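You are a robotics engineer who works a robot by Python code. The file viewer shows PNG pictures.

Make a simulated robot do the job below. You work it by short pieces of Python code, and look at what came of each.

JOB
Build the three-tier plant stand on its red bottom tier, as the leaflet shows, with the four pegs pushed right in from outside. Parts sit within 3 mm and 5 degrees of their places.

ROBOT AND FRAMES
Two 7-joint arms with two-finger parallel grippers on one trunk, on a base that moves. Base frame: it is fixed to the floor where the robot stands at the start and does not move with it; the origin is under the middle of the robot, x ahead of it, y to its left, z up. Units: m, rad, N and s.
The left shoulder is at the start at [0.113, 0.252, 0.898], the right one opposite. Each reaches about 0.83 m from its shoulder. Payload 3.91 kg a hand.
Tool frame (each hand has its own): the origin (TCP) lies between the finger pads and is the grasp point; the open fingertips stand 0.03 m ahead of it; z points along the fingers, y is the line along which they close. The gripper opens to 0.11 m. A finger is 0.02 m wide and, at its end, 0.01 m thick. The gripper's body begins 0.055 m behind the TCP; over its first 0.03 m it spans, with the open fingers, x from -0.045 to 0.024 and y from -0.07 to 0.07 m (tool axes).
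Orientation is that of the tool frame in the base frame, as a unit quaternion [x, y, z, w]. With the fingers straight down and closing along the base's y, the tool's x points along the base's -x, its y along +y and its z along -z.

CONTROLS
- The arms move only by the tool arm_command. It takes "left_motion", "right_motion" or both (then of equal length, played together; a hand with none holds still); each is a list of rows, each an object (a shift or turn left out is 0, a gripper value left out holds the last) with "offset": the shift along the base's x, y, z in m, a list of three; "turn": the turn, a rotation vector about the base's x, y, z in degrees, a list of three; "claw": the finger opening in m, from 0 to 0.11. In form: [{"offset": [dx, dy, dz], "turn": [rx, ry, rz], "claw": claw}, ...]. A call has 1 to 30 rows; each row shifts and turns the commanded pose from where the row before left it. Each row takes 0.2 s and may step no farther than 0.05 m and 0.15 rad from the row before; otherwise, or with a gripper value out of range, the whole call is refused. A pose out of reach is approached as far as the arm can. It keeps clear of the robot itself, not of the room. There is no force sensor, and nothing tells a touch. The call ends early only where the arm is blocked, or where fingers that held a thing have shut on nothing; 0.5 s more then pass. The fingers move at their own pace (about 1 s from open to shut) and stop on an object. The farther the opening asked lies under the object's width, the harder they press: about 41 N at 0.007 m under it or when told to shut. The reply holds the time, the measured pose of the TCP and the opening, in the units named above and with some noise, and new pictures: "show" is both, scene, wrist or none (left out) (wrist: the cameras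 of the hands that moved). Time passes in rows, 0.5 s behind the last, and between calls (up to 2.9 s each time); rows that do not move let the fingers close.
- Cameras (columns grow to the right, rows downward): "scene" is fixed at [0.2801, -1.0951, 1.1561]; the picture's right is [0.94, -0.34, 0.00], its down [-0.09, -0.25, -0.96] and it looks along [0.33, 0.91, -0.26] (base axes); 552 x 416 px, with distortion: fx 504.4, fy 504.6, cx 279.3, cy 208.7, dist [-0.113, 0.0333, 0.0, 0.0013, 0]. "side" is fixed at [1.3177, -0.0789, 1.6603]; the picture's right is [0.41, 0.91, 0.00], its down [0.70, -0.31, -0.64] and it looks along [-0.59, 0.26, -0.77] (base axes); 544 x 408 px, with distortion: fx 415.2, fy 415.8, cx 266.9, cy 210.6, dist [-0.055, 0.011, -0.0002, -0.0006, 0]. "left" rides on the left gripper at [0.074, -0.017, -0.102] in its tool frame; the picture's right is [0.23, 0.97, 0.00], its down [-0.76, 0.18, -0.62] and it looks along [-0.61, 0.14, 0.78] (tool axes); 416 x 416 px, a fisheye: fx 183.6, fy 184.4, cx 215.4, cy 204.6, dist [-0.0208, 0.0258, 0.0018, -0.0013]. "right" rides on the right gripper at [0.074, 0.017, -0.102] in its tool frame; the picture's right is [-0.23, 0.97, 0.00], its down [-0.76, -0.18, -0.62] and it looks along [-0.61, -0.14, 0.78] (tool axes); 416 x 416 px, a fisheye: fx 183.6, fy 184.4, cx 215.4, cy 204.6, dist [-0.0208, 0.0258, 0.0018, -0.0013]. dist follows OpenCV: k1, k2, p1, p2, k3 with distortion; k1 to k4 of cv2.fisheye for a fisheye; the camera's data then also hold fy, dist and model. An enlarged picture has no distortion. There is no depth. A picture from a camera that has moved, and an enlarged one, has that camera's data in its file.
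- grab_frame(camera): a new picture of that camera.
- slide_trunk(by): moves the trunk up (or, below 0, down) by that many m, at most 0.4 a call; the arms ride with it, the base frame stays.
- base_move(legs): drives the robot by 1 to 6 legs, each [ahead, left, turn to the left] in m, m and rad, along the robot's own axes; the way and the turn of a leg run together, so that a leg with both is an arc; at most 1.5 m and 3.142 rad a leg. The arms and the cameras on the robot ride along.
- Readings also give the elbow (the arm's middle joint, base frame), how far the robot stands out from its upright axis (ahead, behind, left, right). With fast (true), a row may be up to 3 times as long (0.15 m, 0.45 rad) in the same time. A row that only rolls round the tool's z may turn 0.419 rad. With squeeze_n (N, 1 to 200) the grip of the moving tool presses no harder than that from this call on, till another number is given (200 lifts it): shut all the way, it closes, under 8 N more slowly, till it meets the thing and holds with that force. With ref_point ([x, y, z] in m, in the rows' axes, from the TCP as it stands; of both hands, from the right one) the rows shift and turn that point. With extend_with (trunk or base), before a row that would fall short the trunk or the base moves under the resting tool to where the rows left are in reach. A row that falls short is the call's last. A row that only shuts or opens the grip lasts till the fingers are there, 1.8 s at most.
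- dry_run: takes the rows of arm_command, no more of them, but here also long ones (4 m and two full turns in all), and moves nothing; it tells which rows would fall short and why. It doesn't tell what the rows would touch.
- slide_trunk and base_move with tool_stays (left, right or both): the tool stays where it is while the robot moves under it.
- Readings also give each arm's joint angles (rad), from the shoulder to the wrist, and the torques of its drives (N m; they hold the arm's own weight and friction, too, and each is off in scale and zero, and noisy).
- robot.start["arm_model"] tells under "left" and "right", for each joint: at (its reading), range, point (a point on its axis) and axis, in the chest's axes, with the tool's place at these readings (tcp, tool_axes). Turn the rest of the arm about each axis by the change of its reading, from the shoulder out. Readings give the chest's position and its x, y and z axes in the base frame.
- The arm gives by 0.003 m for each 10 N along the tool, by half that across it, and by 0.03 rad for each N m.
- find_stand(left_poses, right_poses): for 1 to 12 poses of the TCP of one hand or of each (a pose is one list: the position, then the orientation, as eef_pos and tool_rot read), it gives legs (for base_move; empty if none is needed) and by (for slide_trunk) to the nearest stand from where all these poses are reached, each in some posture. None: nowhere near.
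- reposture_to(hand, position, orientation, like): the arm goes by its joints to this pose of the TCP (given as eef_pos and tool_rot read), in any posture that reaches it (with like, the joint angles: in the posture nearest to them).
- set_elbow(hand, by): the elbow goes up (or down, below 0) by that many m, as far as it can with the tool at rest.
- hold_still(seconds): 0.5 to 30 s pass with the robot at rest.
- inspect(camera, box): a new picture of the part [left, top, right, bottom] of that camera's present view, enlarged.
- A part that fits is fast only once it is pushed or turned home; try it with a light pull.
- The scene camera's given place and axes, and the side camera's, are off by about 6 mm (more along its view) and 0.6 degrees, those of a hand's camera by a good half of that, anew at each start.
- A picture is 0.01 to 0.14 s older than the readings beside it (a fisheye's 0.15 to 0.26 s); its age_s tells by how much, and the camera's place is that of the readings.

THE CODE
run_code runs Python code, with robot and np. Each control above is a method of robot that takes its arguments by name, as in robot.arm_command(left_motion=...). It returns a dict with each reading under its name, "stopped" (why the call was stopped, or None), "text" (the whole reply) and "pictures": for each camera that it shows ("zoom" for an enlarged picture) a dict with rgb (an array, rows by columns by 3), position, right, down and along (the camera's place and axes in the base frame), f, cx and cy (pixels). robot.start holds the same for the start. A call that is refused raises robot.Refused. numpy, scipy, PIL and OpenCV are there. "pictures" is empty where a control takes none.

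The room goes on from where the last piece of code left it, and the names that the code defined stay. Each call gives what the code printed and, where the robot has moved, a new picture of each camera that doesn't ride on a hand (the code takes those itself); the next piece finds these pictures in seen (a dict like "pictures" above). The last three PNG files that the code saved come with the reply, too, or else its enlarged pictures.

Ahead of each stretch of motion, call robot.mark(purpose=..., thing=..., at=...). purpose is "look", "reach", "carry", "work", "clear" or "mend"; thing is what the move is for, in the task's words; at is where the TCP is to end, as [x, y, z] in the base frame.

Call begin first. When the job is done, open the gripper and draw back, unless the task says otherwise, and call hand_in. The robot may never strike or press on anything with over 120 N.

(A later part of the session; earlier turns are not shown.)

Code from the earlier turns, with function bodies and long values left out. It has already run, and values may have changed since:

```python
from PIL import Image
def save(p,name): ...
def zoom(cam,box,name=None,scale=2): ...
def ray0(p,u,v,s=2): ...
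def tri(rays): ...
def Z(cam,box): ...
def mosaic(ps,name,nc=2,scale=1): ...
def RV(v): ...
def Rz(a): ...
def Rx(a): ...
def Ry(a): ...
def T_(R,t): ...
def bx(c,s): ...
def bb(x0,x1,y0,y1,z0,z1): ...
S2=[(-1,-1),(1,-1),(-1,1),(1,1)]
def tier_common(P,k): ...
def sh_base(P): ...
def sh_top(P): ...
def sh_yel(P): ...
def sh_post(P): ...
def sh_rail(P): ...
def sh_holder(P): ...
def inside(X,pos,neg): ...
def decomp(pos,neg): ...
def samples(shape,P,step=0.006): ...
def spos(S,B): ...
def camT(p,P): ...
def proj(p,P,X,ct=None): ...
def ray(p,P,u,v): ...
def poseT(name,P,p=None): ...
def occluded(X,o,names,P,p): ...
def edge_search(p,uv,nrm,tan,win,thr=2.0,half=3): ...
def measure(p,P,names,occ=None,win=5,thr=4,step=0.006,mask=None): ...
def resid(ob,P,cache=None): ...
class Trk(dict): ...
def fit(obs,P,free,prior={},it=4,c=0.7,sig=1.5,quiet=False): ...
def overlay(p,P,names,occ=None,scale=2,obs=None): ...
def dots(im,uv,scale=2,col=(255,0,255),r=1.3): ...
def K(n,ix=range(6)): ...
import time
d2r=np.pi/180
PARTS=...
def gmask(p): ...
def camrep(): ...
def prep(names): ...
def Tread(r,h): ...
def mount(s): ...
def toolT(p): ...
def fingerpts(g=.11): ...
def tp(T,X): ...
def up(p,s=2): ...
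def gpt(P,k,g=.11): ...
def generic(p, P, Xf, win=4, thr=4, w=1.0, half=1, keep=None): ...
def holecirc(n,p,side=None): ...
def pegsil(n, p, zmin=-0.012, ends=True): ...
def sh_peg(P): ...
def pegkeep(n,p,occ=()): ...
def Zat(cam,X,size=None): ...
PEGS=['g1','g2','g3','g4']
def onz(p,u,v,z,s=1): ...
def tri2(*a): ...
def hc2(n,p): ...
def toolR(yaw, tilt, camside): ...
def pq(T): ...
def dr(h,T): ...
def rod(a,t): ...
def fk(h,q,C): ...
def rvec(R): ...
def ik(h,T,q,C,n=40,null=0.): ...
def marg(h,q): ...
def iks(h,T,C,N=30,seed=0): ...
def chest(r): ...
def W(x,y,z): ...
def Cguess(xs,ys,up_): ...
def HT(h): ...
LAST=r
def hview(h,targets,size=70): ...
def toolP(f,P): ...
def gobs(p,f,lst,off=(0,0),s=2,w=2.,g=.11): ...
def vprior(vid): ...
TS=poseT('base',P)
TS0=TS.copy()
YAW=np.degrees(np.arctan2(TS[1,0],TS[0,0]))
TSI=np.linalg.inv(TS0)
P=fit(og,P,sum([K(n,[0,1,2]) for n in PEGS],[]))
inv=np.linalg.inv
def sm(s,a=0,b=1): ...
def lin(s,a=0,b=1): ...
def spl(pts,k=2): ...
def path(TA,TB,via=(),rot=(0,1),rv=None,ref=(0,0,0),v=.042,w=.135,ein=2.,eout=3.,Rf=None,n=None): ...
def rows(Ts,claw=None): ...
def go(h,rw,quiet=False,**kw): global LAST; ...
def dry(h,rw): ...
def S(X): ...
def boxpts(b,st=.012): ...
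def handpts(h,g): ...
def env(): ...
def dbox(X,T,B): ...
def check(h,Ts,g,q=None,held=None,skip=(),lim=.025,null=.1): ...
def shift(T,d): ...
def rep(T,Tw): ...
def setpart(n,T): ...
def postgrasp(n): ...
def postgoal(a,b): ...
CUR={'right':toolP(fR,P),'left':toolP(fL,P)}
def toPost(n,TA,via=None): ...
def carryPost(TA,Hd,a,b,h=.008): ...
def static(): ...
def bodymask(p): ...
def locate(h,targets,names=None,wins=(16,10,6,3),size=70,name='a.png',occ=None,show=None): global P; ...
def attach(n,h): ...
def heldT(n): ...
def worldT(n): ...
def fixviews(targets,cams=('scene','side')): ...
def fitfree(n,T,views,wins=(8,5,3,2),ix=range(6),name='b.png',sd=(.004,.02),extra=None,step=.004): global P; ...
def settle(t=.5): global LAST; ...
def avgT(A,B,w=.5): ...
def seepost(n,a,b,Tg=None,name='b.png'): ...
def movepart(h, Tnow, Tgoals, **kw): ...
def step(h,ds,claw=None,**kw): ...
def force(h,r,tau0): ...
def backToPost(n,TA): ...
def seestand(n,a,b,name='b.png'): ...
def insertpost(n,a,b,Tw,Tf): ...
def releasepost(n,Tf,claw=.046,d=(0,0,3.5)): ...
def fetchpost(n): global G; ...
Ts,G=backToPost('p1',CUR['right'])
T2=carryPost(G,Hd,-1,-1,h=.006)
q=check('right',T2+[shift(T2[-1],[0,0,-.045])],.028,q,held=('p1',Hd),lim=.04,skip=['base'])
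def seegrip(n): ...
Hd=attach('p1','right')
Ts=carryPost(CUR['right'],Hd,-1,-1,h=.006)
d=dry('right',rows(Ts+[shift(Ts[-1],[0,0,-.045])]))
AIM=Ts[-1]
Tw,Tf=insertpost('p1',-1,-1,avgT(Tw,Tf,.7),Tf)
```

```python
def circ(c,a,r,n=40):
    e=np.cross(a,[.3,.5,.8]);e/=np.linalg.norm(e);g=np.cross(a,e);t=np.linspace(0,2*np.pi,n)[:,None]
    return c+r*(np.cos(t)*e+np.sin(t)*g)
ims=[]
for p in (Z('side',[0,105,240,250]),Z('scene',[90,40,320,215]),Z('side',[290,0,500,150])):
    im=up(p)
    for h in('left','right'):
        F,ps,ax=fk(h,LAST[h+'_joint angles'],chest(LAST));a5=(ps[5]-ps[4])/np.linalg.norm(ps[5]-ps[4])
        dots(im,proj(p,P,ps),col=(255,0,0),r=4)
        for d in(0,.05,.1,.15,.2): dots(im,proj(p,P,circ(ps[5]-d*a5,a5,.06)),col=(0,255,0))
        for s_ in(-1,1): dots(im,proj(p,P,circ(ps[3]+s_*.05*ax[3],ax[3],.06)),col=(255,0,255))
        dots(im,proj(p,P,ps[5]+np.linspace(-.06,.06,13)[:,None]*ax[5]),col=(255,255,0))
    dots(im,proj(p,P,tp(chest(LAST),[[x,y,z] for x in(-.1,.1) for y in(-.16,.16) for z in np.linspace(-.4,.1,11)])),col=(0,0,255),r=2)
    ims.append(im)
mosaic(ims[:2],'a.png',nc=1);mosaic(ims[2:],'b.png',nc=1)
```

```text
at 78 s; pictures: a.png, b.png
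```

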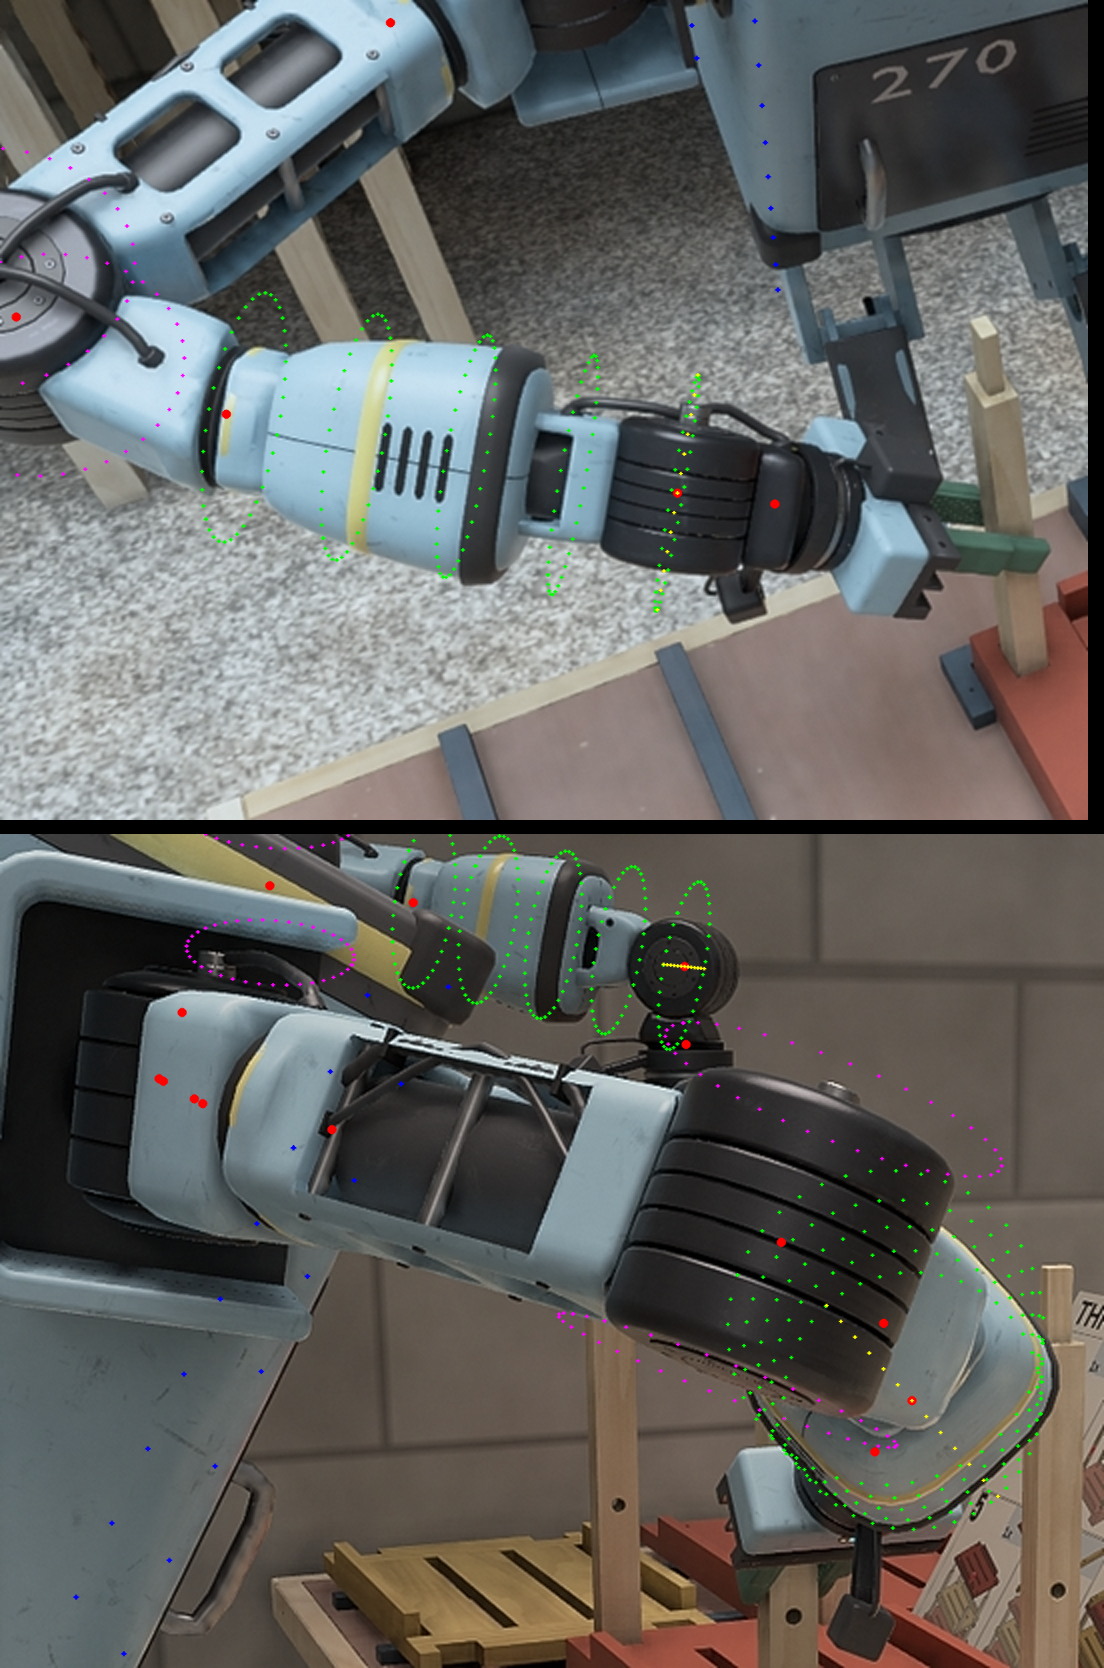

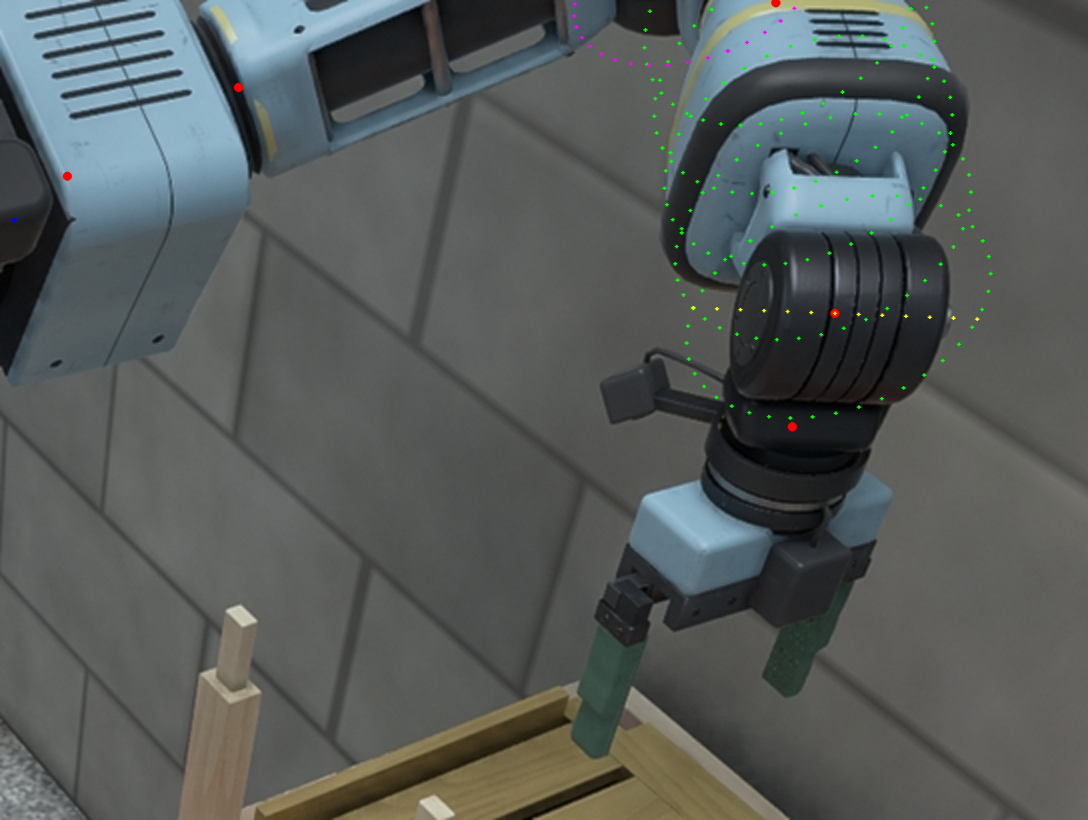

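```python
def armsets(h,q,C):
    ps=fk(h,q,C)[1];a5=(ps[5]-ps[4])/np.linalg.norm(ps[5]-ps[4]);d=np.array([0,.04,.09,.12,.15,.18,.21,.25])
    return {'upper':(ps[2]+np.linspace(0,1,7)[:,None]*(ps[3]-ps[2]),np.linspace(.06,.07,7)),'fore':(ps[5]-d[:,None]*a5,np.array([.05,.042,.067,.065,.06,.052,.047,.055]))},ps
def check(h,Ts,g,q=None,held=None,skip=(),lim=.03,null=.04,quiet=False,C=None):
    C=chest(LAST) if C is None else C;q=np.array(LAST[h+'_joint angles'] if q is None else q);E=env();fi,bo=handpts(h,g);best={};mm=9;me=0
    E['chest']=(C,np.array([bb(-.12,.11,-.17,.17,-.38,.09),bb(0,.135,-.11,-.07,-.33,-.2)]));E['head']=(T_(np.eye(3),C[:3,3]),np.array([bb(0,.22,-.14,.14,.17,.45)]))
    o='left' if h=='right' else 'right'
    E['other']=(CUR[o],np.array([bb(-.045,.105,-.07,.07,-.24,.03)]))
    if held: hp=tp(held[1],np.vstack([boxpts(b) for b in (decomp(*PARTS[held[0]][0](P)) if held[0] not in PEGS else [bb(-.004,.004,-.004,.004,-P.get('gL',.04),0)])]))
    check.qs=[]
    for i,T in enumerate(Ts):
        q,e=ik(h,T,q,C,null=null);me=max(me,e);m=marg(h,q);check.qs.append(q)
        if m.min()<mm: mm=m.min();mj=(i,int(m.argmin())+1)
        sets,ps=armsets(h,q,C);sets.update(fing=(tp(T,fi),0),body=(tp(T,bo),0))
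        if held: sets['held']=(tp(T,hp),0)
        for k,(X,rad) in sets.items():
            for n,(TE,B) in E.items():
                if n in skip or (held and n==held[0]) or (k=='upper' and n=='chest'): continue
                d=dbox(X,TE,np.r_[B[:,:3].min(0),B[:,3:].max(0)][None])-rad;mk=d<lim
                if not mk.any(): continue
                d=(dbox(X[mk],TE,B)-(rad if np.isscalar(rad) else rad[mk])).min()
                if d<lim and d*1000<best.get(k+'-'+n,(999,))[0]: best[k+'-'+n]=(round(float(d)*1000),i)
    if not quiet: print(len(Ts)-1,'rows; margin',round(float(mm),2),mj,'err',round(me,4),'q',np.round(q,2),'elbow',np.round(S(ps[3]),2),best)
    return q
setpart('p1',Tf);Tf_p1=Tf
def peggrasp(n,th,az,sd,cam=-1):
    # sd=+1: right hand (fingers lean toward +y)
    R=toolR(YAW-sd*az,sd*th,sd*cam);t=th*d2r;X=poseT(n,P)[:3,3]+[0,0,.002]
    cx=0 if th==0 else -cam*.01
    return T_(R,X-R@np.array([cx,0,.03]))
for th,az in[(0,0),(30,0),(30,20),(45,0),(45,12)]:
    G=peggrasp('g2',th,az,1);s0=S(CUR['right'][:3,3]);s1=S(G[:3,3])
    Ts=path(CUR['right'],G,via=[W(s0[0],s0[1]-.08,s0[2]),W(-.2,s0[1]-.06,s0[2]-.02),W(s1[0],s1[1],s1[2]+.06)],rot=(.15,.8))
    print(th,az);check('right',Ts,.036,skip=PEGS+['holder'],lim=.05);print(dry('right',rows(Ts)))
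for th,az in[(0,0),(30,0),(45,0),(45,12)]:
  for cam in(-1,1):
    G=peggrasp('g3',th,az,-1,cam);s0=S(CUR['left'][:3,3]);s1=S(G[:3,3])
    Ts=path(CUR['left'],G,via=[W(-.2,.3,.86),W(s1[0],s1[1],s1[2]+.06)],rot=(0,.8))
    print('L',th,az,cam);check('left',Ts,.036,skip=PEGS+['holder'],lim=.05);print(dry('left',rows(Ts)))
Image.new('RGB',(8,8)).save('a.png')
```

```text
0 0
14 rows; margin 0.0 (5, 4) err 0.1254 q [ 0.96  0.06 -1.29  2.15 -2.58  2.01  3.  ] elbow [-0.23 -0.29  0.82] {'fing-p1': (3, 1), 'body-p1': (22, 0), 'fore-p1': (31, 11), 'fore-chest': (45, 11)}
right hand would fall short: row 5, 6, 7, 8, 9, 10 (row 5: joint 4 at its end (1 is at the shoulder); short by 0.005 m and 0.017 rad; another posture of the arm reaches the last pose; with extend_with the robot looks for a place from which the rows are in reach)
30 0
12 rows; margin 0.0 (5, 4) err 0.0636 q [ 0.79  0.35 -1.11  2.35 -2.51  1.6   2.9 ] elbow [-0.29 -0.38  0.81] {'fing-p1': (3, 1), 'body-p1': (22, 0), 'fore-p1': (39, 8)}
right hand would fall short: row 5, 6, 7, 8 (row 5: joint 4 at its end (1 is at the shoulder); short by 0.013 m and 0.035 rad; another posture of the arm reaches the last pose; with extend_with the robot looks for a place from which the rows are in reach)
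30 20
12 rows; margin 0.0 (5, 4) err 0.1016 q [ 0.52  0.24 -1.01  2.41 -2.86  1.68  3.  ] elbow [-0.36 -0.34  0.79] {'fing-p1': (3, 1), 'body-p1': (22, 0), 'fore-chest': (36, 10)}
right hand would fall short: row 5, 6, 7, 8, 9 (row 5: joint 4 at its end (1 is at the shoulder); short by 0.025 m and 0.087 rad; another posture of the arm reaches the last pose; with extend_with the robot looks for a place from which the rows are in reach)
45 0
11 rows; margin 0.0 (5, 4) err 0.0425 q [ 0.9   0.6  -1.25  2.35 -2.38  1.08  2.91] elbow [-0.27 -0.46  0.85] {'fing-p1': (3, 1), 'body-p1': (22, 0), 'body-base': (47, 11)}
right hand would fall short: row 5, 6, 7 (row 5: joint 4 at its end (1 is at the shoulder); short by 0.011 m and 0.017 rad; another posture of the arm reaches the last pose; with extend_with the robot looks for a place from which the rows are in reach)
45 12
11 rows; margin 0.0 (5, 4) err 0.0769 q [ 0.51  0.47 -0.97  2.41 -2.63  1.25  2.87] elbow [-0.37 -0.41  0.81] {'fing-p1': (3, 1), 'body-p1': (22, 0)}
right hand would fall short: row 5, 6, 7, 8 (row 5: joint 4 at its end (1 is at the shoulder); short by 0.028 m and 0.052 rad; another posture of the arm reaches the last pose; with extend_with the robot looks for a place from which the rows are in reach)
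L 0 0 -1
18 rows; margin 0.0 (6, 4) err 0.1242 q [ 1.33  0.41 -1.56  2.39  0.88 -1.85  0.38] elbow [-0.1   0.31  0.9 ] {'upper-wall': (48, 5), 'fore-p3': (-17, 14), 'body-p3': (42, 12)}
left hand would fall short: row 6, 7, 8, 9, 10, 11, 12, 13, 14 (row 6: joint 4 at its end (1 is at the shoulder); short by 0.036 m and 0.105 rad; another posture of the arm reaches the last pose; with extend_with the robot looks for a place from which the rows are in reach)
L 0 0 1
19 rows; margin 0.0 (6, 4) err 0.1221 q [ 0.84  0.3  -1.15  2.4   0.54 -2.01  3.  ] elbow [-0.22  0.28  0.81] {'upper-wall': (48, 5), 'body-p3': (40, 10), 'fore-p3': (-14, 12), 'body-chest': (44, 10), 'upper-yel': (6, 19), 'upper-table': (46, 19), 'body-other': (41, 19)}
left hand would fall short: row 6, 7, 8, 9, 10, 11, 12, 13, 14 (row 6: joint 4 at its end (1 is at the shoulder); short by 0.031 m and 0.087 rad; another posture of the arm reaches the last pose; with extend_with the robot looks for a place from which the rows are in reach)
L 30 0 -1
18 rows; margin 0.0 (5, 4) err 0.1687 q [ 0.54  0.6  -0.85  2.51  0.64 -1.54 -0.3 ] elbow [-0.3   0.39  0.83] {'body-p3': (46, 13), 'fore-p3': (14, 15)}
left hand would fall short: row 5, 6, 7, 8, 9, 10, 11, 12, 13, 14, 15, 16 (row 5: joint 4 at its end (1 is at the shoulder); short by 0.007 m and 0.017 rad; the last pose is in reach with the trunk moved by 0.05 m; with extend_with the robot looks for a place from which the rows are in reach)
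L 30 0 1
19 rows; margin 0.0 (6, 4) err 0.102 q [ 0.45  0.53 -0.76  2.51  0.62 -1.6   2.76] elbow [-0.33  0.37  0.82] {'upper-wall': (49, 5), 'body-p3': (34, 13), 'fore-p3': (5, 15)}
left hand would fall short: row 6, 7, 8, 9, 10, 11, 12, 14 (row 6: joint 4 at its end (1 is at the shoulder); short by 0.012 m and 0.035 rad; the last pose is in reach with the trunk moved by 0.05 m; with extend_with the robot looks for a place from which the rows are in reach)
L 45 0 -1
19 rows; margin 0.0 (5, 4) err 0.1512 q [ 0.22  0.6  -0.53  2.5   0.83 -1.27 -0.65] elbow [-0.39  0.4   0.84] {'body-p3': (47, 14), 'fore-p3': (39, 17), 'body-base': (48, 19)}
left hand would fall short: row 6, 7, 8, 9, 10, 11, 12, 13, 14, 15, 16, 17 (row 6: joint 4 at its end (1 is at the shoulder); short by 0.036 m and 0.105 rad; another posture of the arm reaches the last pose; with extend_with the robot looks for a place from which the rows are in reach)
L 45 0 1
20 rows; margin 0.0 (7, 4) err 0.0742 q [ 0.2   0.57 -0.51  2.5   0.83 -1.3   2.47] elbow [-0.39  0.39  0.83] {'upper-wall': (50, 5), 'body-p3': (34, 15), 'fore-p3': (38, 17), 'body-base': (48, 20)}
left hand would fall short: row 7, 8, 9, 10, 11, 13 (row 7: joint 4 at its end (1 is at the shoulder); short by 0.017 m and 0.07 rad; another posture of the arm reaches the last pose; with extend_with the robot looks for a place from which the rows are in reach)
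L 45 12 -1
18 rows; margin 0.0 (5, 4) err 0.1863 q [ 0.08  0.55 -0.51  2.51  0.61 -1.21 -0.51] elbow [-0.43  0.38  0.84] {}
left hand would fall short: row 5, 6, 7, 8, 9, 10, 11, 12, 13, 14, 15, 16 (row 5: joint 4 at its end (1 is at the shoulder); short by 0.006 m and 0.017 rad; the last pose is in reach with the trunk moved by 0.05 m; with extend_with the robot looks for a place from which the rows are in reach)
L 45 12 1
21 rows; margin 0.0 (7, 4) err 0.1115 q [ 0.03  0.45 -0.44  2.51  0.62 -1.28  2.53] elbow [-0.45  0.36  0.83] {'upper-wall': (49, 5), 'body-p3': (44, 15)}
left hand would fall short: row 7, 8, 9, 10, 11, 12, 14, 16, 18 (row 7: joint 4 at its end (1 is at the shoulder); short by 0.017 m and 0.07 rad; the last pose is in reach with the trunk moved by 0.05 m; with extend_with the robot looks for a place from which the rows are in reach)
at 78 s; pictures: scene, side, a.png
```

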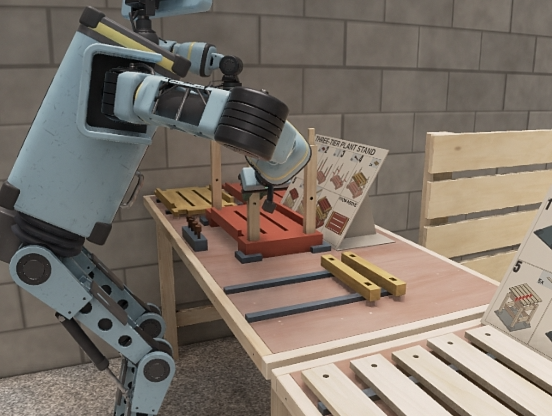

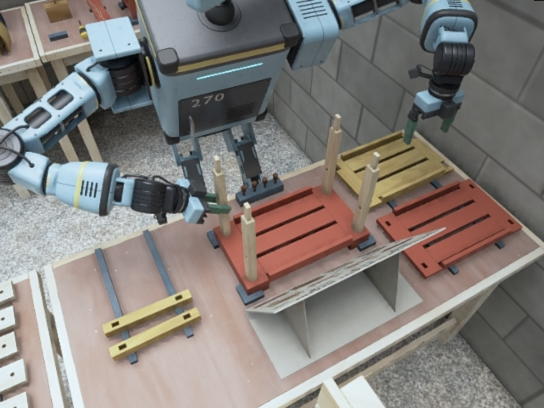

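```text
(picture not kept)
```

```python
HZ=TS[2,3]-P['mD']+P['hz'];print('hole z',HZ)
def pegR(sd): return TS0[:3,:3]@Rx(sd*np.pi/2)@TSI[:3,:3]
def peggoal(a,sd,out=0): return T_(pegR(sd),W(a*.08,-sd*(.175+out),HZ))
def toPeg(TA,G,sd,first=False):
    s0=S(TA[:3,3]);s1=S(G[:3,3])
    via=[W(s1[0]-.02,s1[1],s1[2]+.08)] if first else [W(s0[0]-.04,s0[1]-sd*.06,s0[2]),W(-.23,s0[1]-sd*.05,s0[2]+.01),W(s1[0]-.02,s1[1],s1[2]+.07)]
    if first and sd<0: via=[W(-.24,.25,.9)]+via
    return path(TA,G,via=via,rot=(0 if first else .2,.75),eout=4)
def carryPeg(TA,Hd,a,sd,out=.047,roll=0):
    g=peggoal(a,sd,out);g[:3,:3]=g[:3,:3]@Rz(roll*d2r);goal=g@inv(Hd);s0=S(tp(TA,Hd[:3,3]));s1=S(g[:3,3])
    via=[W(s0[0],s0[1],s0[2]+.085),W(s0[0],s0[1]-sd*.03,s0[2]+.1),W(-.19,s1[1]-sd*.04,s1[2]),W(s1[0],s1[1]-sd*.035,s1[2])]
    return path(TA,goal,via=via,rot=(.2,.7),ref=Hd[:3,3],ein=3,eout=4)
Cb=shift(chest(LAST),[0,0,0]);Cb[0,3]-=.17
sv=dict(CUR)
for h,sd,pn in(('right',1,['g1','g2']),('left',-1,['g4','g3'])):
  for th in(35,45):
    for cam in(-1,1):
        print('==',h,th,cam)
        TA=shift(sv[h],[0,-.07,.02]) if sd>0 else sv[h].copy()
        q=ik(h,TA,LAST[h+'_joint angles'],chest(LAST))[0];TA[0,3]-=.17
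        for k,(n,a_) in enumerate(zip(pn,(1,-1))):
            G=peggrasp(n,th,90,sd,cam);Ts=toPeg(TA,G,sd,k==0);q=check(h,Ts,.026,q,skip=PEGS+['holder','other'],C=Cb,lim=.035)
            Hd=inv(G)@poseT(n,P);Ts=carryPeg(G,Hd,a_,sd);Ts.append(shift(Ts[-1],[0,sd*.047,0]));q=check(h,Ts,.016,q,skip=PEGS+['holder','other'],C=Cb,lim=.035);TA=Ts[-1]
```

```text
hole z 0.8403131481048718
== right 35 -1
16 rows; margin 0.0 (4, 7) err 0.3442 q [ 0.14 -0.37 -0.61  2.39 -2.86  1.48  3.  ] elbow [-0.63 -0.13  0.82] {'fore-chest': (-59, 16)}
23 rows; margin 0.0 (0, 5) err 0.3537 q [ 1.39 -0.35  1.15  0.99 -2.54  1.6   2.92] elbow [-0.29 -0.2   0.92] {'fore-chest': (-59, 0), 'fing-p2': (1, 23)}
21 rows; margin 0.0 (3, 2) err 0.3752 q [ 0.1  -0.4  -0.68  2.36 -2.86  1.45  3.  ] elbow [-0.64 -0.12  0.83] {'fing-p2': (1, 0), 'fore-chest': (-67, 19)}
20 rows; margin 0.0 (0, 2) err 0.3848 q [ 1.01 -0.4   1.    1.77 -2.32  1.96  3.  ] elbow [-0.38 -0.18  0.85] {'fore-chest': (-62, 1), 'fing-p1': (2, 20)}
== right 35 1
19 rows; margin 0.22 (12, 4) err 0.0 q [ 2.05  0.09 -2.17  2.09 -2.47  1.4   2.22] elbow [-0.22 -0.3   1.09] {}
23 rows; margin 0.0 (9, 5) err 0.001 q [ 1.62  0.56 -1.65  0.99 -2.66 -0.71  2.36] elbow [-0.3  -0.44  0.98] {'fing-p2': (1, 23)}
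21 rows; margin 0.0 (14, 4) err 0.0007 q [ 1.71  0.14 -1.86  2.01 -2.62  1.63  1.91] elbow [-0.25 -0.31  0.99] {'fing-p2': (1, 0)}
20 rows; margin 0.0 (10, 5) err 0.0002 q [ 1.22  0.95 -1.31  1.74 -2.7  -0.4   2.1 ] elbow [-0.42 -0.54  0.96] {'fing-p1': (2, 20)}
== right 45 -1
16 rows; margin 0.0 (4, 7) err 0.331 q [-0.07 -0.4  -0.57  2.38 -2.86  1.2   3.  ] elbow [-0.68 -0.12  0.85] {'fore-chest': (-88, 15)}
23 rows; margin 0.0 (0, 2) err 0.3627 q [ 1.24 -0.4   0.96  1.2  -2.38  1.44  3.  ] elbow [-0.32 -0.18  0.89] {'fore-chest': (-87, 0), 'fing-p2': (1, 23), 'body-p1': (25, 23)}
20 rows; margin 0.0 (0, 2) err 0.3665 q [-0.13 -0.4  -0.65  2.34 -2.86  1.17  3.  ] elbow [-0.7  -0.12  0.86] {'fing-p2': (1, 0), 'body-p1': (25, 0), 'fore-chest': (-109, 19)}
20 rows; margin 0.0 (0, 2) err 0.3959 q [ 0.81 -0.4   0.8   1.88 -2.21  1.71  3.  ] elbow [-0.43 -0.17  0.82] {'fore-chest': (-107, 0), 'fing-p1': (2, 20)}
== right 45 1
20 rows; margin 0.16 (12, 4) err 0.0 q [ 2.01  0.02 -2.25  2.12 -2.65  1.55  2.35] elbow [-0.22 -0.28  1.08] {}
23 rows; margin 0.0 (7, 5) err 0.0567 q [ 1.46  0.62 -1.4   1.2  -2.61 -0.43  2.17] elbow [-0.33 -0.46  0.96] {'fing-p2': (1, 23)}
20 rows; margin 0.0 (12, 4) err 0.054 q [ 1.7   0.1  -1.96  2.03 -2.81  1.72  2.  ] elbow [-0.25 -0.3   0.98] {'fing-p2': (1, 0)}
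20 rows; margin 0.0 (7, 5) err 0.0658 q [ 0.91  0.89 -0.96  1.86 -2.56 -0.18  1.83] elbow [-0.46 -0.52  0.91] {'fing-p1': (2, 20)}
== left 35 -1
13 rows; margin 0.0 (6, 4) err 0.092 q [-1.15  2.57  1.03  2.3   0.51 -1.57  2.18] elbow [-0.21  0.37  1.08] {}
23 rows; margin 0.0 (0, 1) err 0.6626 q [-1.03  2.57  0.28  1.16 -1.59 -1.21  3.  ] elbow [-0.22  0.38  1.1 ] {'fing-p4': (3, 23)}
21 rows; margin 0.0 (0, 2) err 0.6419 q [-1.15  2.57  1.09  2.26  0.56 -1.62  2.19] elbow [-0.21  0.37  1.08] {'fing-p4': (2, 0)}
20 rows; margin 0.0 (0, 1) err 0.5189 q [-0.87  2.4   0.15  1.82 -1.57 -1.28  3.  ] elbow [-0.25  0.43  1.14] {'fing-p3': (1, 20)}
== left 35 1
28 rows; margin 0.0 (13, 4) err 0.0918 q [-1.15  2.57  1.03  2.3   0.51 -1.57 -0.97] elbow [-0.21  0.37  1.08] {}
23 rows; margin 0.0 (0, 1) err 0.0918 q [-1.14  2.47  0.61  1.16 -1.81 -1.05  2.  ] elbow [-0.23  0.4   1.07] {'fing-p4': (3, 23)}
21 rows; margin 0.0 (12, 4) err 0.0667 q [ 1.39  0.43 -1.58  2.2  -2.86  1.8   1.69] elbow [-0.26  0.32  0.92] {'fing-p4': (2, 0)}
20 rows; margin 0.0 (6, 4) err 0.0328 q [ 0.78  1.14 -0.86  1.81 -2.81 -0.47  2.19] elbow [-0.43  0.52  0.97] {'fing-p3': (1, 20)}
== left 45 -1
14 rows; margin 0.0 (6, 4) err 0.1331 q [-1.15  2.57  0.95  2.34  0.31 -1.75  2.28] elbow [-0.22  0.37  1.08] {}
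23 rows; margin 0.0 (0, 1) err 0.5955 q [-1.11  2.41  0.64  1.35 -1.57 -0.95  3.  ] elbow [-0.24  0.42  1.08] {'fing-p4': (3, 23), 'body-p3': (24, 23)}
20 rows; margin 0.0 (0, 7) err 0.5576 q [-1.15  2.57  1.02  2.3   0.36 -1.81  2.29] elbow [-0.21  0.37  1.08] {'fing-p4': (2, 0), 'body-p3': (24, 0)}
20 rows; margin 0.0 (0, 1) err 0.4734 q [-1.07  2.09  0.57  1.93 -1.56 -0.97  3.  ] elbow [-0.32  0.5   1.09] {'fing-p3': (1, 20)}
== left 45 1
28 rows; margin 0.0 (12, 2) err 0.1328 q [-1.15  2.57  0.95  2.34  0.31 -1.75 -0.86] elbow [-0.22  0.37  1.08] {}
23 rows; margin 0.0 (0, 1) err 0.1328 q [-1.12  2.4   0.66  1.35 -1.58 -0.94  1.73] elbow [-0.24  0.42  1.08] {'fing-p4': (3, 23)}
20 rows; margin 0.0 (11, 4) err 0.1877 q [-1.15  2.57  1.02  2.3   0.36 -1.81 -0.85] elbow [-0.21  0.37  1.08] {'fing-p4': (2, 0)}
20 rows; margin 0.0 (0, 1) err 0.1877 q [-1.09  2.08  0.59  1.93 -1.57 -0.96  1.27] elbow [-0.32  0.5   1.09] {'fing-p3': (1, 20)}
at 78 s; pictures: none, as the robot has not moved
```

```python
POSTB=np.array([bx([a*.08,b*.165,.86],[.028,.02,.32]) for a,b in S2]+[bb(-.243,.39,-1.9,.65,.63,.745),bb(-2,2,.665,1,0,3)])
def quick(h,Ts,q,C,null=.03):
    mm=9;cl=9;bo=QB[h];CB=np.array([bb(-.12,.11,-.17,.17,-.38,.09)])
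    for T in Ts:
        q,e=ik(h,T,q,C,n=12,null=null);mm=min(mm,marg(h,q).min()-10*max(e-1e-3,0))
        s_,ps=armsets(h,q,C)
        cl=min(cl,(dbox(s_['fore'][0],TS0,POSTB)-s_['fore'][1]).min(),(dbox(s_['upper'][0],TS0,POSTB)-s_['upper'][1]).min(),dbox(tp(T,bo),TS0,POSTB[:4]).min()+.015,(dbox(s_['fore'][0],C,CB)-s_['fore'][1]).min())
        if mm<-.05: break
    return q,mm,cl
QB={h:handpts(h,.03)[1][::7] for h in('left','right')}
def carryPeg(TA,Hd,a,sd,out=.047,roll=0,rv=None,rot=(.15,.6)):
    g=peggoal(a,sd,out);g[:3,:3]=g[:3,:3]@Rz(sd*roll*d2r);goal=g@inv(Hd);s0=S(tp(TA,Hd[:3,3]));s1=S(g[:3,3])
    via=[W(s0[0],s0[1],s0[2]+.07),W(s0[0],s0[1]-sd*.03,s0[2]+.085),W(-.19,s1[1]-sd*.04,s1[2]),W(s1[0],s1[1]-sd*.03,s1[2])]
    return path(TA,goal,via=via,rot=rot,ref=Hd[:3,3],ein=3,eout=4,rv=rv)
t0=time.time();res=[]
for h,sd,pn in(('right',1,'g2'),('left',-1,'g3')):
  for back in(.07,.12):
    Cb=chest(LAST);Cb[0,3]-=back
    for th,az,roll in[(0,0,0),(20,0,90),(20,30,60),(20,30,90),(20,60,30),(30,20,90),(30,0,135),(30,40,60),(40,0,179)]:
      for cam in(-1,1):
        G=peggrasp(pn,th,az,sd,cam);Hd=inv(G)@poseT(pn,P)
        Ts=carryPeg(G,Hd,1,sd,roll=-roll)[::2]
        if not (cam==-1 and back==.07 and h=='right'): pass
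        else: print(th,az,roll,'place tool z',np.round(TSI[:3,:3]@Ts[-1][:3,2],2))
        best=None
        for q0 in iks(h,G,Cb,10)[:4]:
            q,mm,cl=quick(h,Ts,q0,Cb);sc=min(mm*120,cl*1000)
            if best is None or sc>best[0]: best=(round(sc),h,back,th,az,roll,cam,round(mm,2),round(cl*1000),np.round(q0,2),np.round(S(fk(h,q0,Cb)[1][3]),2),np.round(q,2))
        if best: res.append(best)
print(time.time()-t0)
for h in('right','left'):
    for b_ in sorted([r_ for r_ in res if r_[1]==h],key=lambda r_:-r_[0])[:14]: print(*b_)
```

```text
0 0 0 place tool z [-0.  1.  0.]
20 0 90 place tool z [ 0.34  0.94 -0.  ]
20 30 60 place tool z [ 0.34  0.94 -0.  ]
20 30 90 place tool z [ 0.3   0.94 -0.17]
20 60 30 place tool z [ 0.34  0.94 -0.  ]
30 20 90 place tool z [ 0.47  0.87 -0.17]
30 0 135 place tool z [ 0.35  0.87 -0.35]
30 40 60 place tool z [ 0.49  0.87 -0.09]
40 0 179 place tool z [ 0.01  0.77 -0.64]
9.817607402801514
31 right 0.12 30 20 90 -1 0.26 31 [ 0.87  0.28 -0.94  2.13  0.6  -1.56 -0.11] [-0.37 -0.36  0.82] [ 1.02  0.26 -0.02  1.2   1.58 -1.26  0.54]
28 right 0.12 40 0 179 -1 0.26 28 [ 0.91  0.39 -0.9   2.05  0.97 -1.35 -0.54] [-0.37 -0.39  0.83] [ 1.46  0.29 -0.37  0.82  1.35 -1.66  1.66]
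24 right 0.12 30 0 135 -1 0.31 24 [ 1.02  0.34 -1.    2.04  0.89 -1.5  -0.4 ] [-0.33 -0.38  0.85] [ 1.15  0.36 -0.24  1.15  1.57 -1.29  1.02]
21 right 0.07 30 0 135 -1 0.18 24 [ 0.87  0.31 -0.98  2.18  0.76 -1.59 -0.37] [-0.33 -0.37  0.82] [ 0.97  0.34 -0.1   1.42  1.48 -1.35  1.13]
20 right 0.07 20 30 90 -1 0.17 36 [ 1.05  0.27 -1.24  2.21 -2.59  1.71 -2.77] [-0.28 -0.36  0.84] [ 1.02  0.48 -0.32  1.24 -1.21  1.25 -2.5 ]
20 right 0.12 20 30 90 -1 0.16 42 [ 1.12  0.27 -1.17  2.08 -2.5   1.65 -2.86] [-0.31 -0.35  0.86] [ 1.21  0.38 -0.31  0.92 -1.26  1.34 -2.6 ]
19 right 0.12 30 40 60 -1 0.16 62 [ 1.62  0.4  -1.75  2.19 -2.54  1.21 -2.17] [-0.23 -0.4   0.97] [ 1.89  0.7  -2.16  1.18 -2.37 -0.86 -0.74]
19 right 0.12 30 40 60 1 0.16 37 [ 1.53  0.42 -1.67  2.19  0.59 -1.26 -2.25] [-0.24 -0.4   0.95] [ 1.88  0.71 -2.14  1.18  0.76  0.85 -0.73]
17 right 0.12 20 0 90 -1 0.25 17 [ 1.1   0.25 -1.07  2.    0.83 -1.67 -0.31] [-0.31 -0.35  0.85] [ 1.17  0.32 -0.2   0.86  1.95 -1.36 -0.06]
17 right 0.12 30 20 90 1 0.26 17 [ 0.84  0.26 -0.91  2.13 -2.56  1.58 -0.15] [-0.38 -0.35  0.81] [ 1.02  0.24  0.01  1.2  -1.6   1.28  0.54]
14 right 0.07 20 0 90 -1 0.17 14 [ 1.    0.25 -1.1   2.14  0.74 -1.73 -0.24] [-0.29 -0.35  0.83] [ 0.96  0.37 -0.16  1.19  1.96 -1.3   0.06]
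14 right 0.12 20 30 60 1 0.17 14 [ 0.99  0.21 -1.05  2.08 -2.59  1.74  0.16] [-0.34 -0.33  0.83] [ 1.16  0.29 -0.13  0.86 -1.25  1.39 -0.05]
13 right 0.07 30 20 90 -1 0.11 37 [ 0.92  0.37 -1.13  2.26  0.56 -1.51  0.09] [-0.32 -0.39  0.83] [ 0.88  0.5  -0.26  1.45  1.83 -1.03  0.59]
13 right 0.07 30 20 90 1 0.11 17 [ 1.74  0.41 -1.91  2.26  0.68 -1.02 -2.36] [-0.17 -0.41  1.01] [ 2.    0.82 -2.27  1.45  0.8   0.73 -0.69]
24 left 0.12 20 0 90 -1 0.21 24 [ 0.96  0.5  -0.91  2.2   0.85 -1.66 -0.29] [-0.3   0.35  0.85] [ 1.01  0.57 -0.14  0.98  2.14 -1.35 -0.06]
24 left 0.12 30 0 135 -1 0.2 24 [ 0.84  0.56 -0.79  2.22  0.91 -1.49 -0.41] [-0.34  0.37  0.85] [ 0.99  0.64 -0.17  1.26  1.78 -1.25  1.  ]
22 left 0.12 40 0 179 -1 0.18 28 [ 0.68  0.57 -0.64  2.22  1.   -1.36 -0.58] [-0.38  0.38  0.84] [ 1.31  0.57 -0.3   1.01  1.5  -1.68  1.7 ]
16 left 0.12 20 0 90 1 0.17 16 [ 0.88  0.44 -0.82  2.2  -2.34  1.74 -0.36] [-0.32  0.34  0.84] [ 1.    0.5  -0.01  0.98 -1.13  1.41 -0.03]
15 left 0.12 20 30 90 -1 0.13 42 [ 1.    0.53 -1.04  2.28 -2.5   1.64 -2.82] [-0.3   0.36  0.86] [ 1.06  0.67 -0.31  1.04 -1.02  1.3  -2.63]
13 left 0.12 20 30 60 -1 0.11 18 [ 0.81  0.41 -0.85  2.28  0.54 -1.76  0.14] [-0.34  0.33  0.82] [ 1.    0.48  0.04  0.98  1.97 -1.44 -0.02]
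13 left 0.12 20 30 60 1 0.11 18 [ 0.88  0.45 -0.91  2.28 -2.56  1.72  0.21] [-0.33  0.34  0.84] [ 1.    0.55 -0.1   0.98 -1.04  1.37 -0.05]
10 left 0.12 30 20 90 -1 0.08 59 [ 0.84  0.6  -0.89  2.31  0.68 -1.43  0.03] [-0.34  0.39  0.85] [ 0.88  0.69 -0.2   1.29  2.06 -1.05  0.45]
10 left 0.12 30 20 90 1 0.08 23 [ 0.68  0.47 -0.71  2.31 -2.52  1.55 -0.13] [-0.38  0.35  0.82] [ 0.87  0.49  0.09  1.29 -1.39  1.25  0.53]
10 left 0.12 30 0 135 1 0.2 10 [ 0.72  0.44 -0.64  2.22 -2.3   1.62 -0.51] [-0.37  0.34  0.82] [ 0.98  0.49  0.05  1.26 -1.57  1.41  1.02]
8 left 0.12 40 0 179 1 0.06 12 [ 0.54  0.35 -0.42  2.22 -2.24  1.57 -0.73] [-0.42  0.33  0.8 ] [ 1.28  0.48 -0.11  1.01 -1.82  1.78  1.68]
7 left 0.07 20 0 90 -1 0.05 24 [ 0.8   0.47 -0.88  2.34  0.73 -1.75 -0.27] [-0.3   0.34  0.83] [ 0.79  0.58  0.    1.25  2.12 -1.32  0.02]
7 left 0.12 20 30 90 1 0.13 7 [ 0.88  0.45 -0.91  2.28 -2.56  1.72  0.21] [-0.33  0.34  0.84] [ 1.03  0.54 -0.04  1.04 -1.27  1.43  0.57]
5 left 0.07 20 0 90 1 0.04 15 [ 0.71  0.39 -0.77  2.34 -2.48  1.83 -0.37] [-0.32  0.32  0.81] [ 0.8   0.49  0.14  1.25 -1.17  1.42  0.07]
at 78 s; pictures: none, as the robot has not moved
```

```python
def Cup(up_,back=0):
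    C=chest(LAST);C[0,3]-=back+.23*up_;C[2,3]+=up_;C[:3,:3]=C[:3,:3]@Ry(-1.1*up_);return C
t0=time.time();res=[]
for h,sd,pn in(('right',1,'g2'),('left',-1,'g3')):
  for up_,back in((.12,0),(.12,.05),(0,.2)):
    Cb=Cup(up_,back)
    for th,az,roll in[(20,0,90),(20,30,90),(20,60,60),(20,90,30),(30,20,100),(30,0,135),(30,45,70),(30,70,40),(40,10,140)]:
      for cam in(-1,1):
        G=peggrasp(pn,th,az,sd,cam);Hd=inv(G)@poseT(pn,P)
        Ts=carryPeg(G,Hd,1,sd,roll=-roll)[::-2][::-1]
        best=None
        for q0 in iks(h,G,Cb,24)[:12]:
            q,mm,cl=quick(h,Ts,q0,Cb);sc=min(mm*120,cl*1000)
            if best is None or sc>best[0]: best=(round(sc),h,up_,back,th,az,roll,cam,round(mm,2),round(cl*1000),np.round(q0,2),np.round(S(fk(h,q0,Cb)[1][3]),2),np.round(q,2))
        if best: res.append(best)
print(time.time()-t0)
for h in('right','left'):
  for ub in((.12,0),(.12,.05),(0,.2)):
    for b_ in sorted([r_ for r_ in res if r_[1]==h and r_[2:4]==ub],key=lambda r_:-r_[0])[:6]: print(*b_)
```

```text
38.320475578308105
33 right 0.12 0 20 30 90 -1 0.28 45 [ 0.4   0.23 -1.06  2.02  0.15 -1.48 -0.01] [-0.39 -0.33  0.91] [ 0.74  0.27 -0.06  1.03  1.7  -1.4   0.36]
33 right 0.12 0 40 10 140 -1 0.27 62 [ 0.61  0.53 -1.26  2.02  0.55 -0.9  -0.24] [-0.34 -0.43  0.95] [ 0.76  0.57 -0.5   1.43  1.54 -1.03  1.32]
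30 right 0.12 0 30 20 100 -1 0.25 64 [ 0.48  0.39 -1.14  2.05  0.32 -1.21 -0.1 ] [-0.37 -0.39  0.92] [ 0.66  0.5  -0.4   1.28  1.94 -0.97  0.45]
25 right 0.12 0 20 60 60 -1 0.21 50 [ 0.52  0.24 -1.26  2.   -0.01 -1.55  0.7 ] [-0.36 -0.34  0.91] [ 0.79  0.46 -0.45  1.03  2.07 -1.2   0.29]
24 right 0.12 0 30 0 135 -1 0.33 24 [ 0.37  0.28 -0.9   1.99  0.51 -1.36 -0.69] [-0.39 -0.35  0.91] [ 0.65  0.22  0.03  1.29  1.4  -1.37  0.81]
22 right 0.12 0 30 45 70 -1 0.19 30 [ 0.35  0.32 -1.13  2.07 -0.04 -1.27  0.33] [-0.41 -0.36  0.91] [ 0.68  0.54 -0.48  1.27  2.08 -0.91  0.29]
45 right 0.12 0.05 40 10 140 -1 0.38 62 [ 0.42  0.35 -0.87  1.92  0.66 -1.09 -0.63] [-0.43 -0.38  0.92] [ 0.83  0.21 -0.05  1.19  1.16 -1.37  1.16]
44 right 0.12 0.05 20 30 90 -1 0.37 45 [ 0.6   0.25 -1.11  1.92  0.31 -1.44  0.05] [-0.38 -0.34  0.92] [ 0.98  0.26 -0.19  0.66  1.78 -1.39  0.21]
43 right 0.12 0.05 30 20 100 -1 0.36 64 [ 0.42  0.27 -0.91  1.95  0.38 -1.27 -0.34] [-0.43 -0.35  0.91] [ 0.79  0.23 -0.05  1.02  1.58 -1.24  0.42]
34 right 0.12 0.05 30 45 70 -1 0.29 68 [ 0.43  0.28 -1.05  1.99  0.07 -1.26  0.25] [-0.43 -0.35  0.91] [ 0.81  0.36 -0.3   1.01  1.88 -1.09  0.28]
34 right 0.12 0.05 30 45 70 1 0.29 36 [ 0.99  0.4  -1.65  1.99  0.2  -1.18 -2.27] [-0.28 -0.4   0.98] [ 1.57  0.59 -2.22  1.01  0.79  0.89 -0.62]
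32 right 0.12 0.05 20 60 60 -1 0.26 39 [ 0.37  0.09 -0.95  1.92 -0.07 -1.52  0.36] [-0.44 -0.29  0.91] [ 0.98  0.19  0.04  0.66  1.55 -1.47  0.22]
54 right 0 0.2 30 20 100 -1 0.45 64 [ 1.37  0.42 -1.3   1.89  0.93 -1.19  0.05] [-0.34 -0.4   0.92] [ 1.5   0.31 -0.61  0.49  2.04 -1.16  0.39]
54 right 0 0.2 40 10 140 -1 0.45 62 [ 1.02  0.35 -0.89  1.86  0.97 -1.27 -0.47] [-0.41 -0.38  0.85] [ 1.54  0.21 -0.27  0.58  1.29 -1.35  1.11]
50 right 0 0.2 30 45 70 -1 0.42 55 [ 1.12  0.3  -1.1   1.97  0.52 -1.45  0.4 ] [-0.39 -0.36  0.86] [ 1.45  0.23 -0.24  0.51  1.73 -1.23  0.32]
39 right 0 0.2 30 70 40 -1 0.33 60 [ 1.23  0.26 -1.29  1.97  0.36 -1.58  0.98] [-0.36 -0.35  0.88] [ 1.45  0.28 -0.46  0.51  1.99 -1.16  0.2 ]
36 right 0 0.2 30 45 70 1 0.42 36 [ 1.75  0.38 -1.78  1.97 -2.4   1.06  0.95] [-0.29 -0.39  1.01] [ 1.55  0.37 -0.98  0.5  -0.68  1.07  0.22]
19 right 0 0.2 30 0 135 -1 0.15 24 [ 1.21  0.32 -1.04  1.78  1.05 -1.39 -0.52] [-0.37 -0.37  0.88] [ 1.65  0.2  -0.4   0.19  1.71 -1.31  0.55]
20 left 0.12 0 20 0 90 -1 0.16 20 [ 0.27  0.41 -0.8   2.15  0.42 -1.49 -0.58] [-0.37  0.33  0.93] [ 0.61  0.47 -0.    0.96  2.1  -1.43 -0.31]
20 left 0.12 0 30 0 135 -1 0.17 24 [ 0.29  0.56 -0.82  2.15  0.59 -1.22 -0.59] [-0.36  0.38  0.95] [ 0.5   0.65 -0.14  1.33  1.9  -1.13  0.73]
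17 left 0.12 0 40 10 140 -1 0.14 63 [ 0.05  0.51 -0.6   2.15  0.63 -1.02 -0.69] [-0.43  0.37  0.95] [ 0.49  0.51  0.07  1.49  1.42 -1.32  1.21]
17 left 0.12 0 40 10 140 1 0.14 19 [ 1.26  0.77 -2.07  2.15  0.04 -0.58 -2.38] [-0.17  0.42  1.07] [ 1.23  1.13 -1.5   1.49 -0.49  0.55  0.76]
13 left 0.12 0 20 30 90 -1 0.1 45 [ 0.41  0.53 -1.06  2.19  0.22 -1.39  0.19] [-0.34  0.36  0.94] [ 0.64  0.69 -0.36  1.08  2.29 -1.22  0.21]
11 left 0.12 0 30 20 100 -1 0.09 32 [ 0.02  0.37 -0.62  2.2   0.31 -1.23 -0.46] [-0.45  0.33  0.93] [ 0.45  0.45  0.12  1.32  1.77 -1.24  0.46]
30 left 0.12 0.05 40 10 140 -1 0.25 48 [ 0.7   0.79 -1.26  2.06  0.65 -0.71 -0.16] [-0.32  0.43  1.  ] [ 0.88  0.88 -0.77  1.28  2.04 -0.86  1.08]
26 left 0.12 0.05 20 30 90 -1 0.22 45 [ 0.18  0.21 -0.62  2.1   0.17 -1.49 -0.3 ] [-0.46  0.28  0.91] [ 0.84  0.32  0.31  0.78  1.51 -1.6   0.25]
24 left 0.12 0.05 30 20 100 -1 0.2 64 [ 0.56  0.66 -1.11  2.11  0.45 -1.06  0.02] [-0.34  0.4   0.97] [ 0.74  0.75 -0.56  1.1   2.38 -0.95  0.22]
24 left 0.12 0.05 30 0 135 -1 0.29 24 [ 0.44  0.55 -0.84  2.04  0.71 -1.22 -0.6 ] [-0.37  0.37  0.95] [ 0.7   0.59 -0.2   1.11  1.87 -1.18  0.69]
20 left 0.12 0.05 20 0 90 -1 0.28 20 [ 0.37  0.35 -0.73  2.04  0.49 -1.52 -0.66] [-0.39  0.32  0.92] [ 0.86  0.39  0.08  0.61  1.91 -1.54 -0.39]
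20 left 0.12 0.05 20 60 60 -1 0.16 74 [ 0.51  0.45 -1.1   2.11  0.11 -1.49  0.72] [-0.36  0.34  0.93] [ 0.86  0.59 -0.42  0.78  2.24 -1.32  0.16]
44 left 0 0.2 40 10 140 -1 0.36 63 [ 0.97  0.65 -0.85  2.03  1.04 -1.14 -0.38] [-0.39  0.4   0.88] [ 1.38  0.57 -0.45  0.87  1.62 -1.29  1.22]
42 left 0 0.2 30 20 100 -1 0.35 64 [ 0.97  0.53 -0.84  2.07  0.81 -1.4  -0.11] [-0.38  0.37  0.86] [ 1.26  0.48 -0.18  0.79  1.78 -1.26  0.54]
32 left 0 0.2 20 30 90 -1 0.27 45 [ 1.09  0.46 -0.95  2.04  0.74 -1.59  0.16] [-0.35  0.34  0.87] [ 1.44  0.43 -0.21  0.42  1.85 -1.48  0.33]
29 left 0 0.2 30 45 70 -1 0.24 66 [ 0.99  0.52 -0.96  2.15 -2.62  1.45 -2.7 ] [-0.38  0.36  0.86] [ 1.25  0.52 -0.29  0.8  -1.21  1.19 -2.72]
29 left 0 0.2 30 45 70 1 0.24 38 [ 1.37  0.66 -1.39  2.15 -2.52  1.25  0.75] [-0.31  0.39  0.94] [ 1.36  0.67 -0.79  0.8  -0.72  1.03  0.3 ]
24 left 0 0.2 30 0 135 -1 0.37 24 [ 0.98  0.47 -0.75  1.96  1.   -1.5  -0.55] [-0.38  0.35  0.86] [ 1.34  0.47 -0.18  0.71  1.65 -1.36  0.79]
at 78 s; pictures: none, as the robot has not moved
```

```python
Cb=Cup(0,.17);TH,AZ,RO=30,20,-100
def toPeg(TA,G,sd):
    s0=S(TA[:3,3]);s1=S(G[:3,3]);z=TSI[:3,:3]@TA[:3,2];zg=TSI[:3,:3]@G[:3,2]
    via=[W(*(s0-.06*z)),W(-.205,s0[1]-sd*.05,s0[2]),W(*(s1-.07*zg))]
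    return path(TA,G,via=via,rot=(.3,.85),eout=4)
def jpath(h,q0,q1,C,n=20): return [fk(h,q0+(q1-q0)*t,C)[0] for t in np.linspace(0,1,n)]
def jcheck(h,q0,q1,C,g):
    E=env();fi,bo=handpts(h,g);best={}
    for i,t in enumerate(np.linspace(0,1,30)):
        q=q0+(q1-q0)*t;T=fk(h,q,C)[0];s_,ps=armsets(h,q,C);s_.update(hand=(tp(T,np.r_[fi,bo]),0))
        for k,(X,rad) in s_.items():
            for n,(TE,B) in E.items():
                d=(dbox(X,TE,B)-rad).min()*1000
                if d<best.get(k+'-'+n,(70,))[0]: best[k+'-'+n]=(round(d),i)
    print('joint path',best,[np.round(S(T[:3,3]),2) for T in jpath(h,q0,q1,Cb,6)])
QP={}
for h,sd,pn,like in(('right',1,['g1','g2'],[1.37,.42,-1.3,1.89,.93,-1.19,.05]),('left',-1,['g4','g3'],[1.2,.65,-1.15,2.07,.85,-1.25,.1])):
    print('==',h)
    TA=shift(CUR[h],[0,-.06,0]) if sd>0 else CUR[h].copy()
    q0=ik(h,TA,LAST[h+'_joint angles'],chest(LAST))[0];TA[0,3]-=.17;print(q0)
    for k,(n,a_) in enumerate(zip(pn,(1,-1))):
        G=peggrasp(n,TH,AZ,sd)
        if k==0:
            pre=G@T_(np.eye(3),[0,0,-.05]);q=ik(h,pre,like,Cb)[0];QP[h]=q;jcheck(h,q0,q,Cb,.046);Ts=path(pre,G)
        else: Ts=toPeg(TA,G,sd)
        q=check(h,Ts,.03,q,skip=['other','g1','g4'],C=Cb,lim=.05,null=0)
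        Hd=inv(G)@poseT(n,P);Ts=carryPeg(G,Hd,a_,sd,roll=RO);Ts.append(shift(Ts[-1],[0,sd*.047,0]));q=check(h,Ts,.016,q,held=(n,Hd),skip=['other','g1','g4'],C=Cb,lim=.05,null=0);TA=Ts[-1]
```

```text
== right
[ 1.8389  1.2671 -1.782   2.1782 -0.9157  0.6688  1.8647]
joint path {'hand-p1': (-4, 15), 'hand-base': (53, 27), 'hand-g1': (33, 28), 'hand-g2': (49, 28), 'hand-holder': (66, 29)} [array([-0.25, -0.23,  0.87]), array([-0.19, -0.16,  0.92]), array([-0.13, -0.13,  0.94]), array([-0.11, -0.12,  0.91]), array([-0.13, -0.1 ,  0.86]), array([-0.21, -0.08,  0.82])]
3 rows; margin 0.35 (0, 4) err 0.0 q [ 1.33  0.54 -1.3   2.04  0.91 -1.19  0.07] elbow [-0.34 -0.44  0.92] {'fing-g2': (8, 3), 'fing-holder': (21, 3), 'fing-g3': (42, 3)}
28 rows; margin 0.37 (3, 4) err 0.0001 q [ 1.35  0.41 -0.72  0.93  2.06 -0.94  0.59] elbow [-0.31 -0.41  0.93] {'fing-holder': (21, 0), 'fing-g2': (8, 0), 'fing-g3': (43, 0), 'held-holder': (-10, 0), 'held-g2': (25, 0), 'held-table': (10, 0), 'body-p1': (44, 7), 'held-p1': (41, 21), 'held-p2': (-6, 28), 'fing-p2': (1, 28)}
25 rows; margin 0.33 (20, 4) err 0.0002 q [ 1.25  0.41 -1.22  1.99  0.84 -1.29  0.06] elbow [-0.34 -0.4   0.89] {'fing-p2': (1, 0), 'fing-p1': (48, 6), 'fing-g2': (7, 25), 'fing-holder': (22, 25), 'fing-g3': (8, 25)}
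25 rows; margin 0.42 (3, 4) err 0.0002 q [ 0.81  0.66 -0.46  1.75  1.78 -0.81  0.94] elbow [-0.46 -0.47  0.87] {'fing-holder': (22, 0), 'fing-g3': (8, 0), 'held-holder': (-10, 0), 'held-g3': (25, 0), 'held-table': (10, 0), 'body-p1': (49, 8), 'held-p1': (-7, 25), 'fing-p1': (2, 25)}
== left
[ 0.0261  2.0361  0.4136  1.897   1.936  -1.3503  0.4897]
joint path {'upper-wall': (36, 11), 'fore-wall': (56, 10), 'hand-yel': (34, 20), 'hand-base': (53, 26), 'hand-p3': (47, 26), 'hand-g4': (37, 28), 'hand-holder': (63, 28), 'hand-g3': (50, 29)} [array([-0.13,  0.38,  1.  ]), array([-0.16,  0.42,  0.94]), array([-0.18,  0.4 ,  0.87]), array([-0.19,  0.32,  0.82]), array([-0.19,  0.21,  0.81]), array([-0.21,  0.08,  0.82])]
3 rows; margin 0.19 (0, 4) err 0.0 q [ 1.14  0.8  -1.11  2.2   0.89 -1.18  0.07] elbow [-0.34  0.44  0.92] {'fing-g3': (8, 3), 'fing-holder': (21, 3), 'fing-g2': (42, 3)}
28 rows; margin 0.07 (19, 5) err 0.0001 q [ 1.24  0.73 -0.76  1.12  2.3  -0.86  0.55] elbow [-0.31  0.42  0.94] {'fing-holder': (21, 0), 'fing-g2': (43, 0), 'fing-g3': (8, 0), 'held-holder': (-10, 0), 'held-g3': (25, 0), 'held-table': (10, 0), 'body-p3': (44, 7), 'upper-wall': (47, 19), 'held-p3': (40, 21), 'held-p4': (-8, 28), 'fing-p4': (3, 28)}
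25 rows; margin 0.18 (21, 4) err 0.0001 q [ 1.07  0.65 -1.03  2.17  0.82 -1.3   0.06] elbow [-0.34  0.4   0.89] {'fing-p4': (3, 0), 'fing-p3': (47, 6), 'upper-wall': (49, 11), 'fing-g3': (6, 24), 'fing-holder': (22, 25), 'fing-g2': (8, 25)}
25 rows; margin 0.24 (3, 4) err 0.0001 q [ 0.57  0.92 -0.29  1.82  2.07 -0.7   0.77] elbow [-0.45  0.48  0.91] {'fing-holder': (22, 0), 'fing-g2': (8, 0), 'held-holder': (-10, 0), 'held-g2': (25, 0), 'held-table': (10, 0), 'body-p3': (49, 8), 'held-p3': (-6, 25), 'fing-p3': (1, 25)}
at 78 s; pictures: none, as the robot has not moved
```

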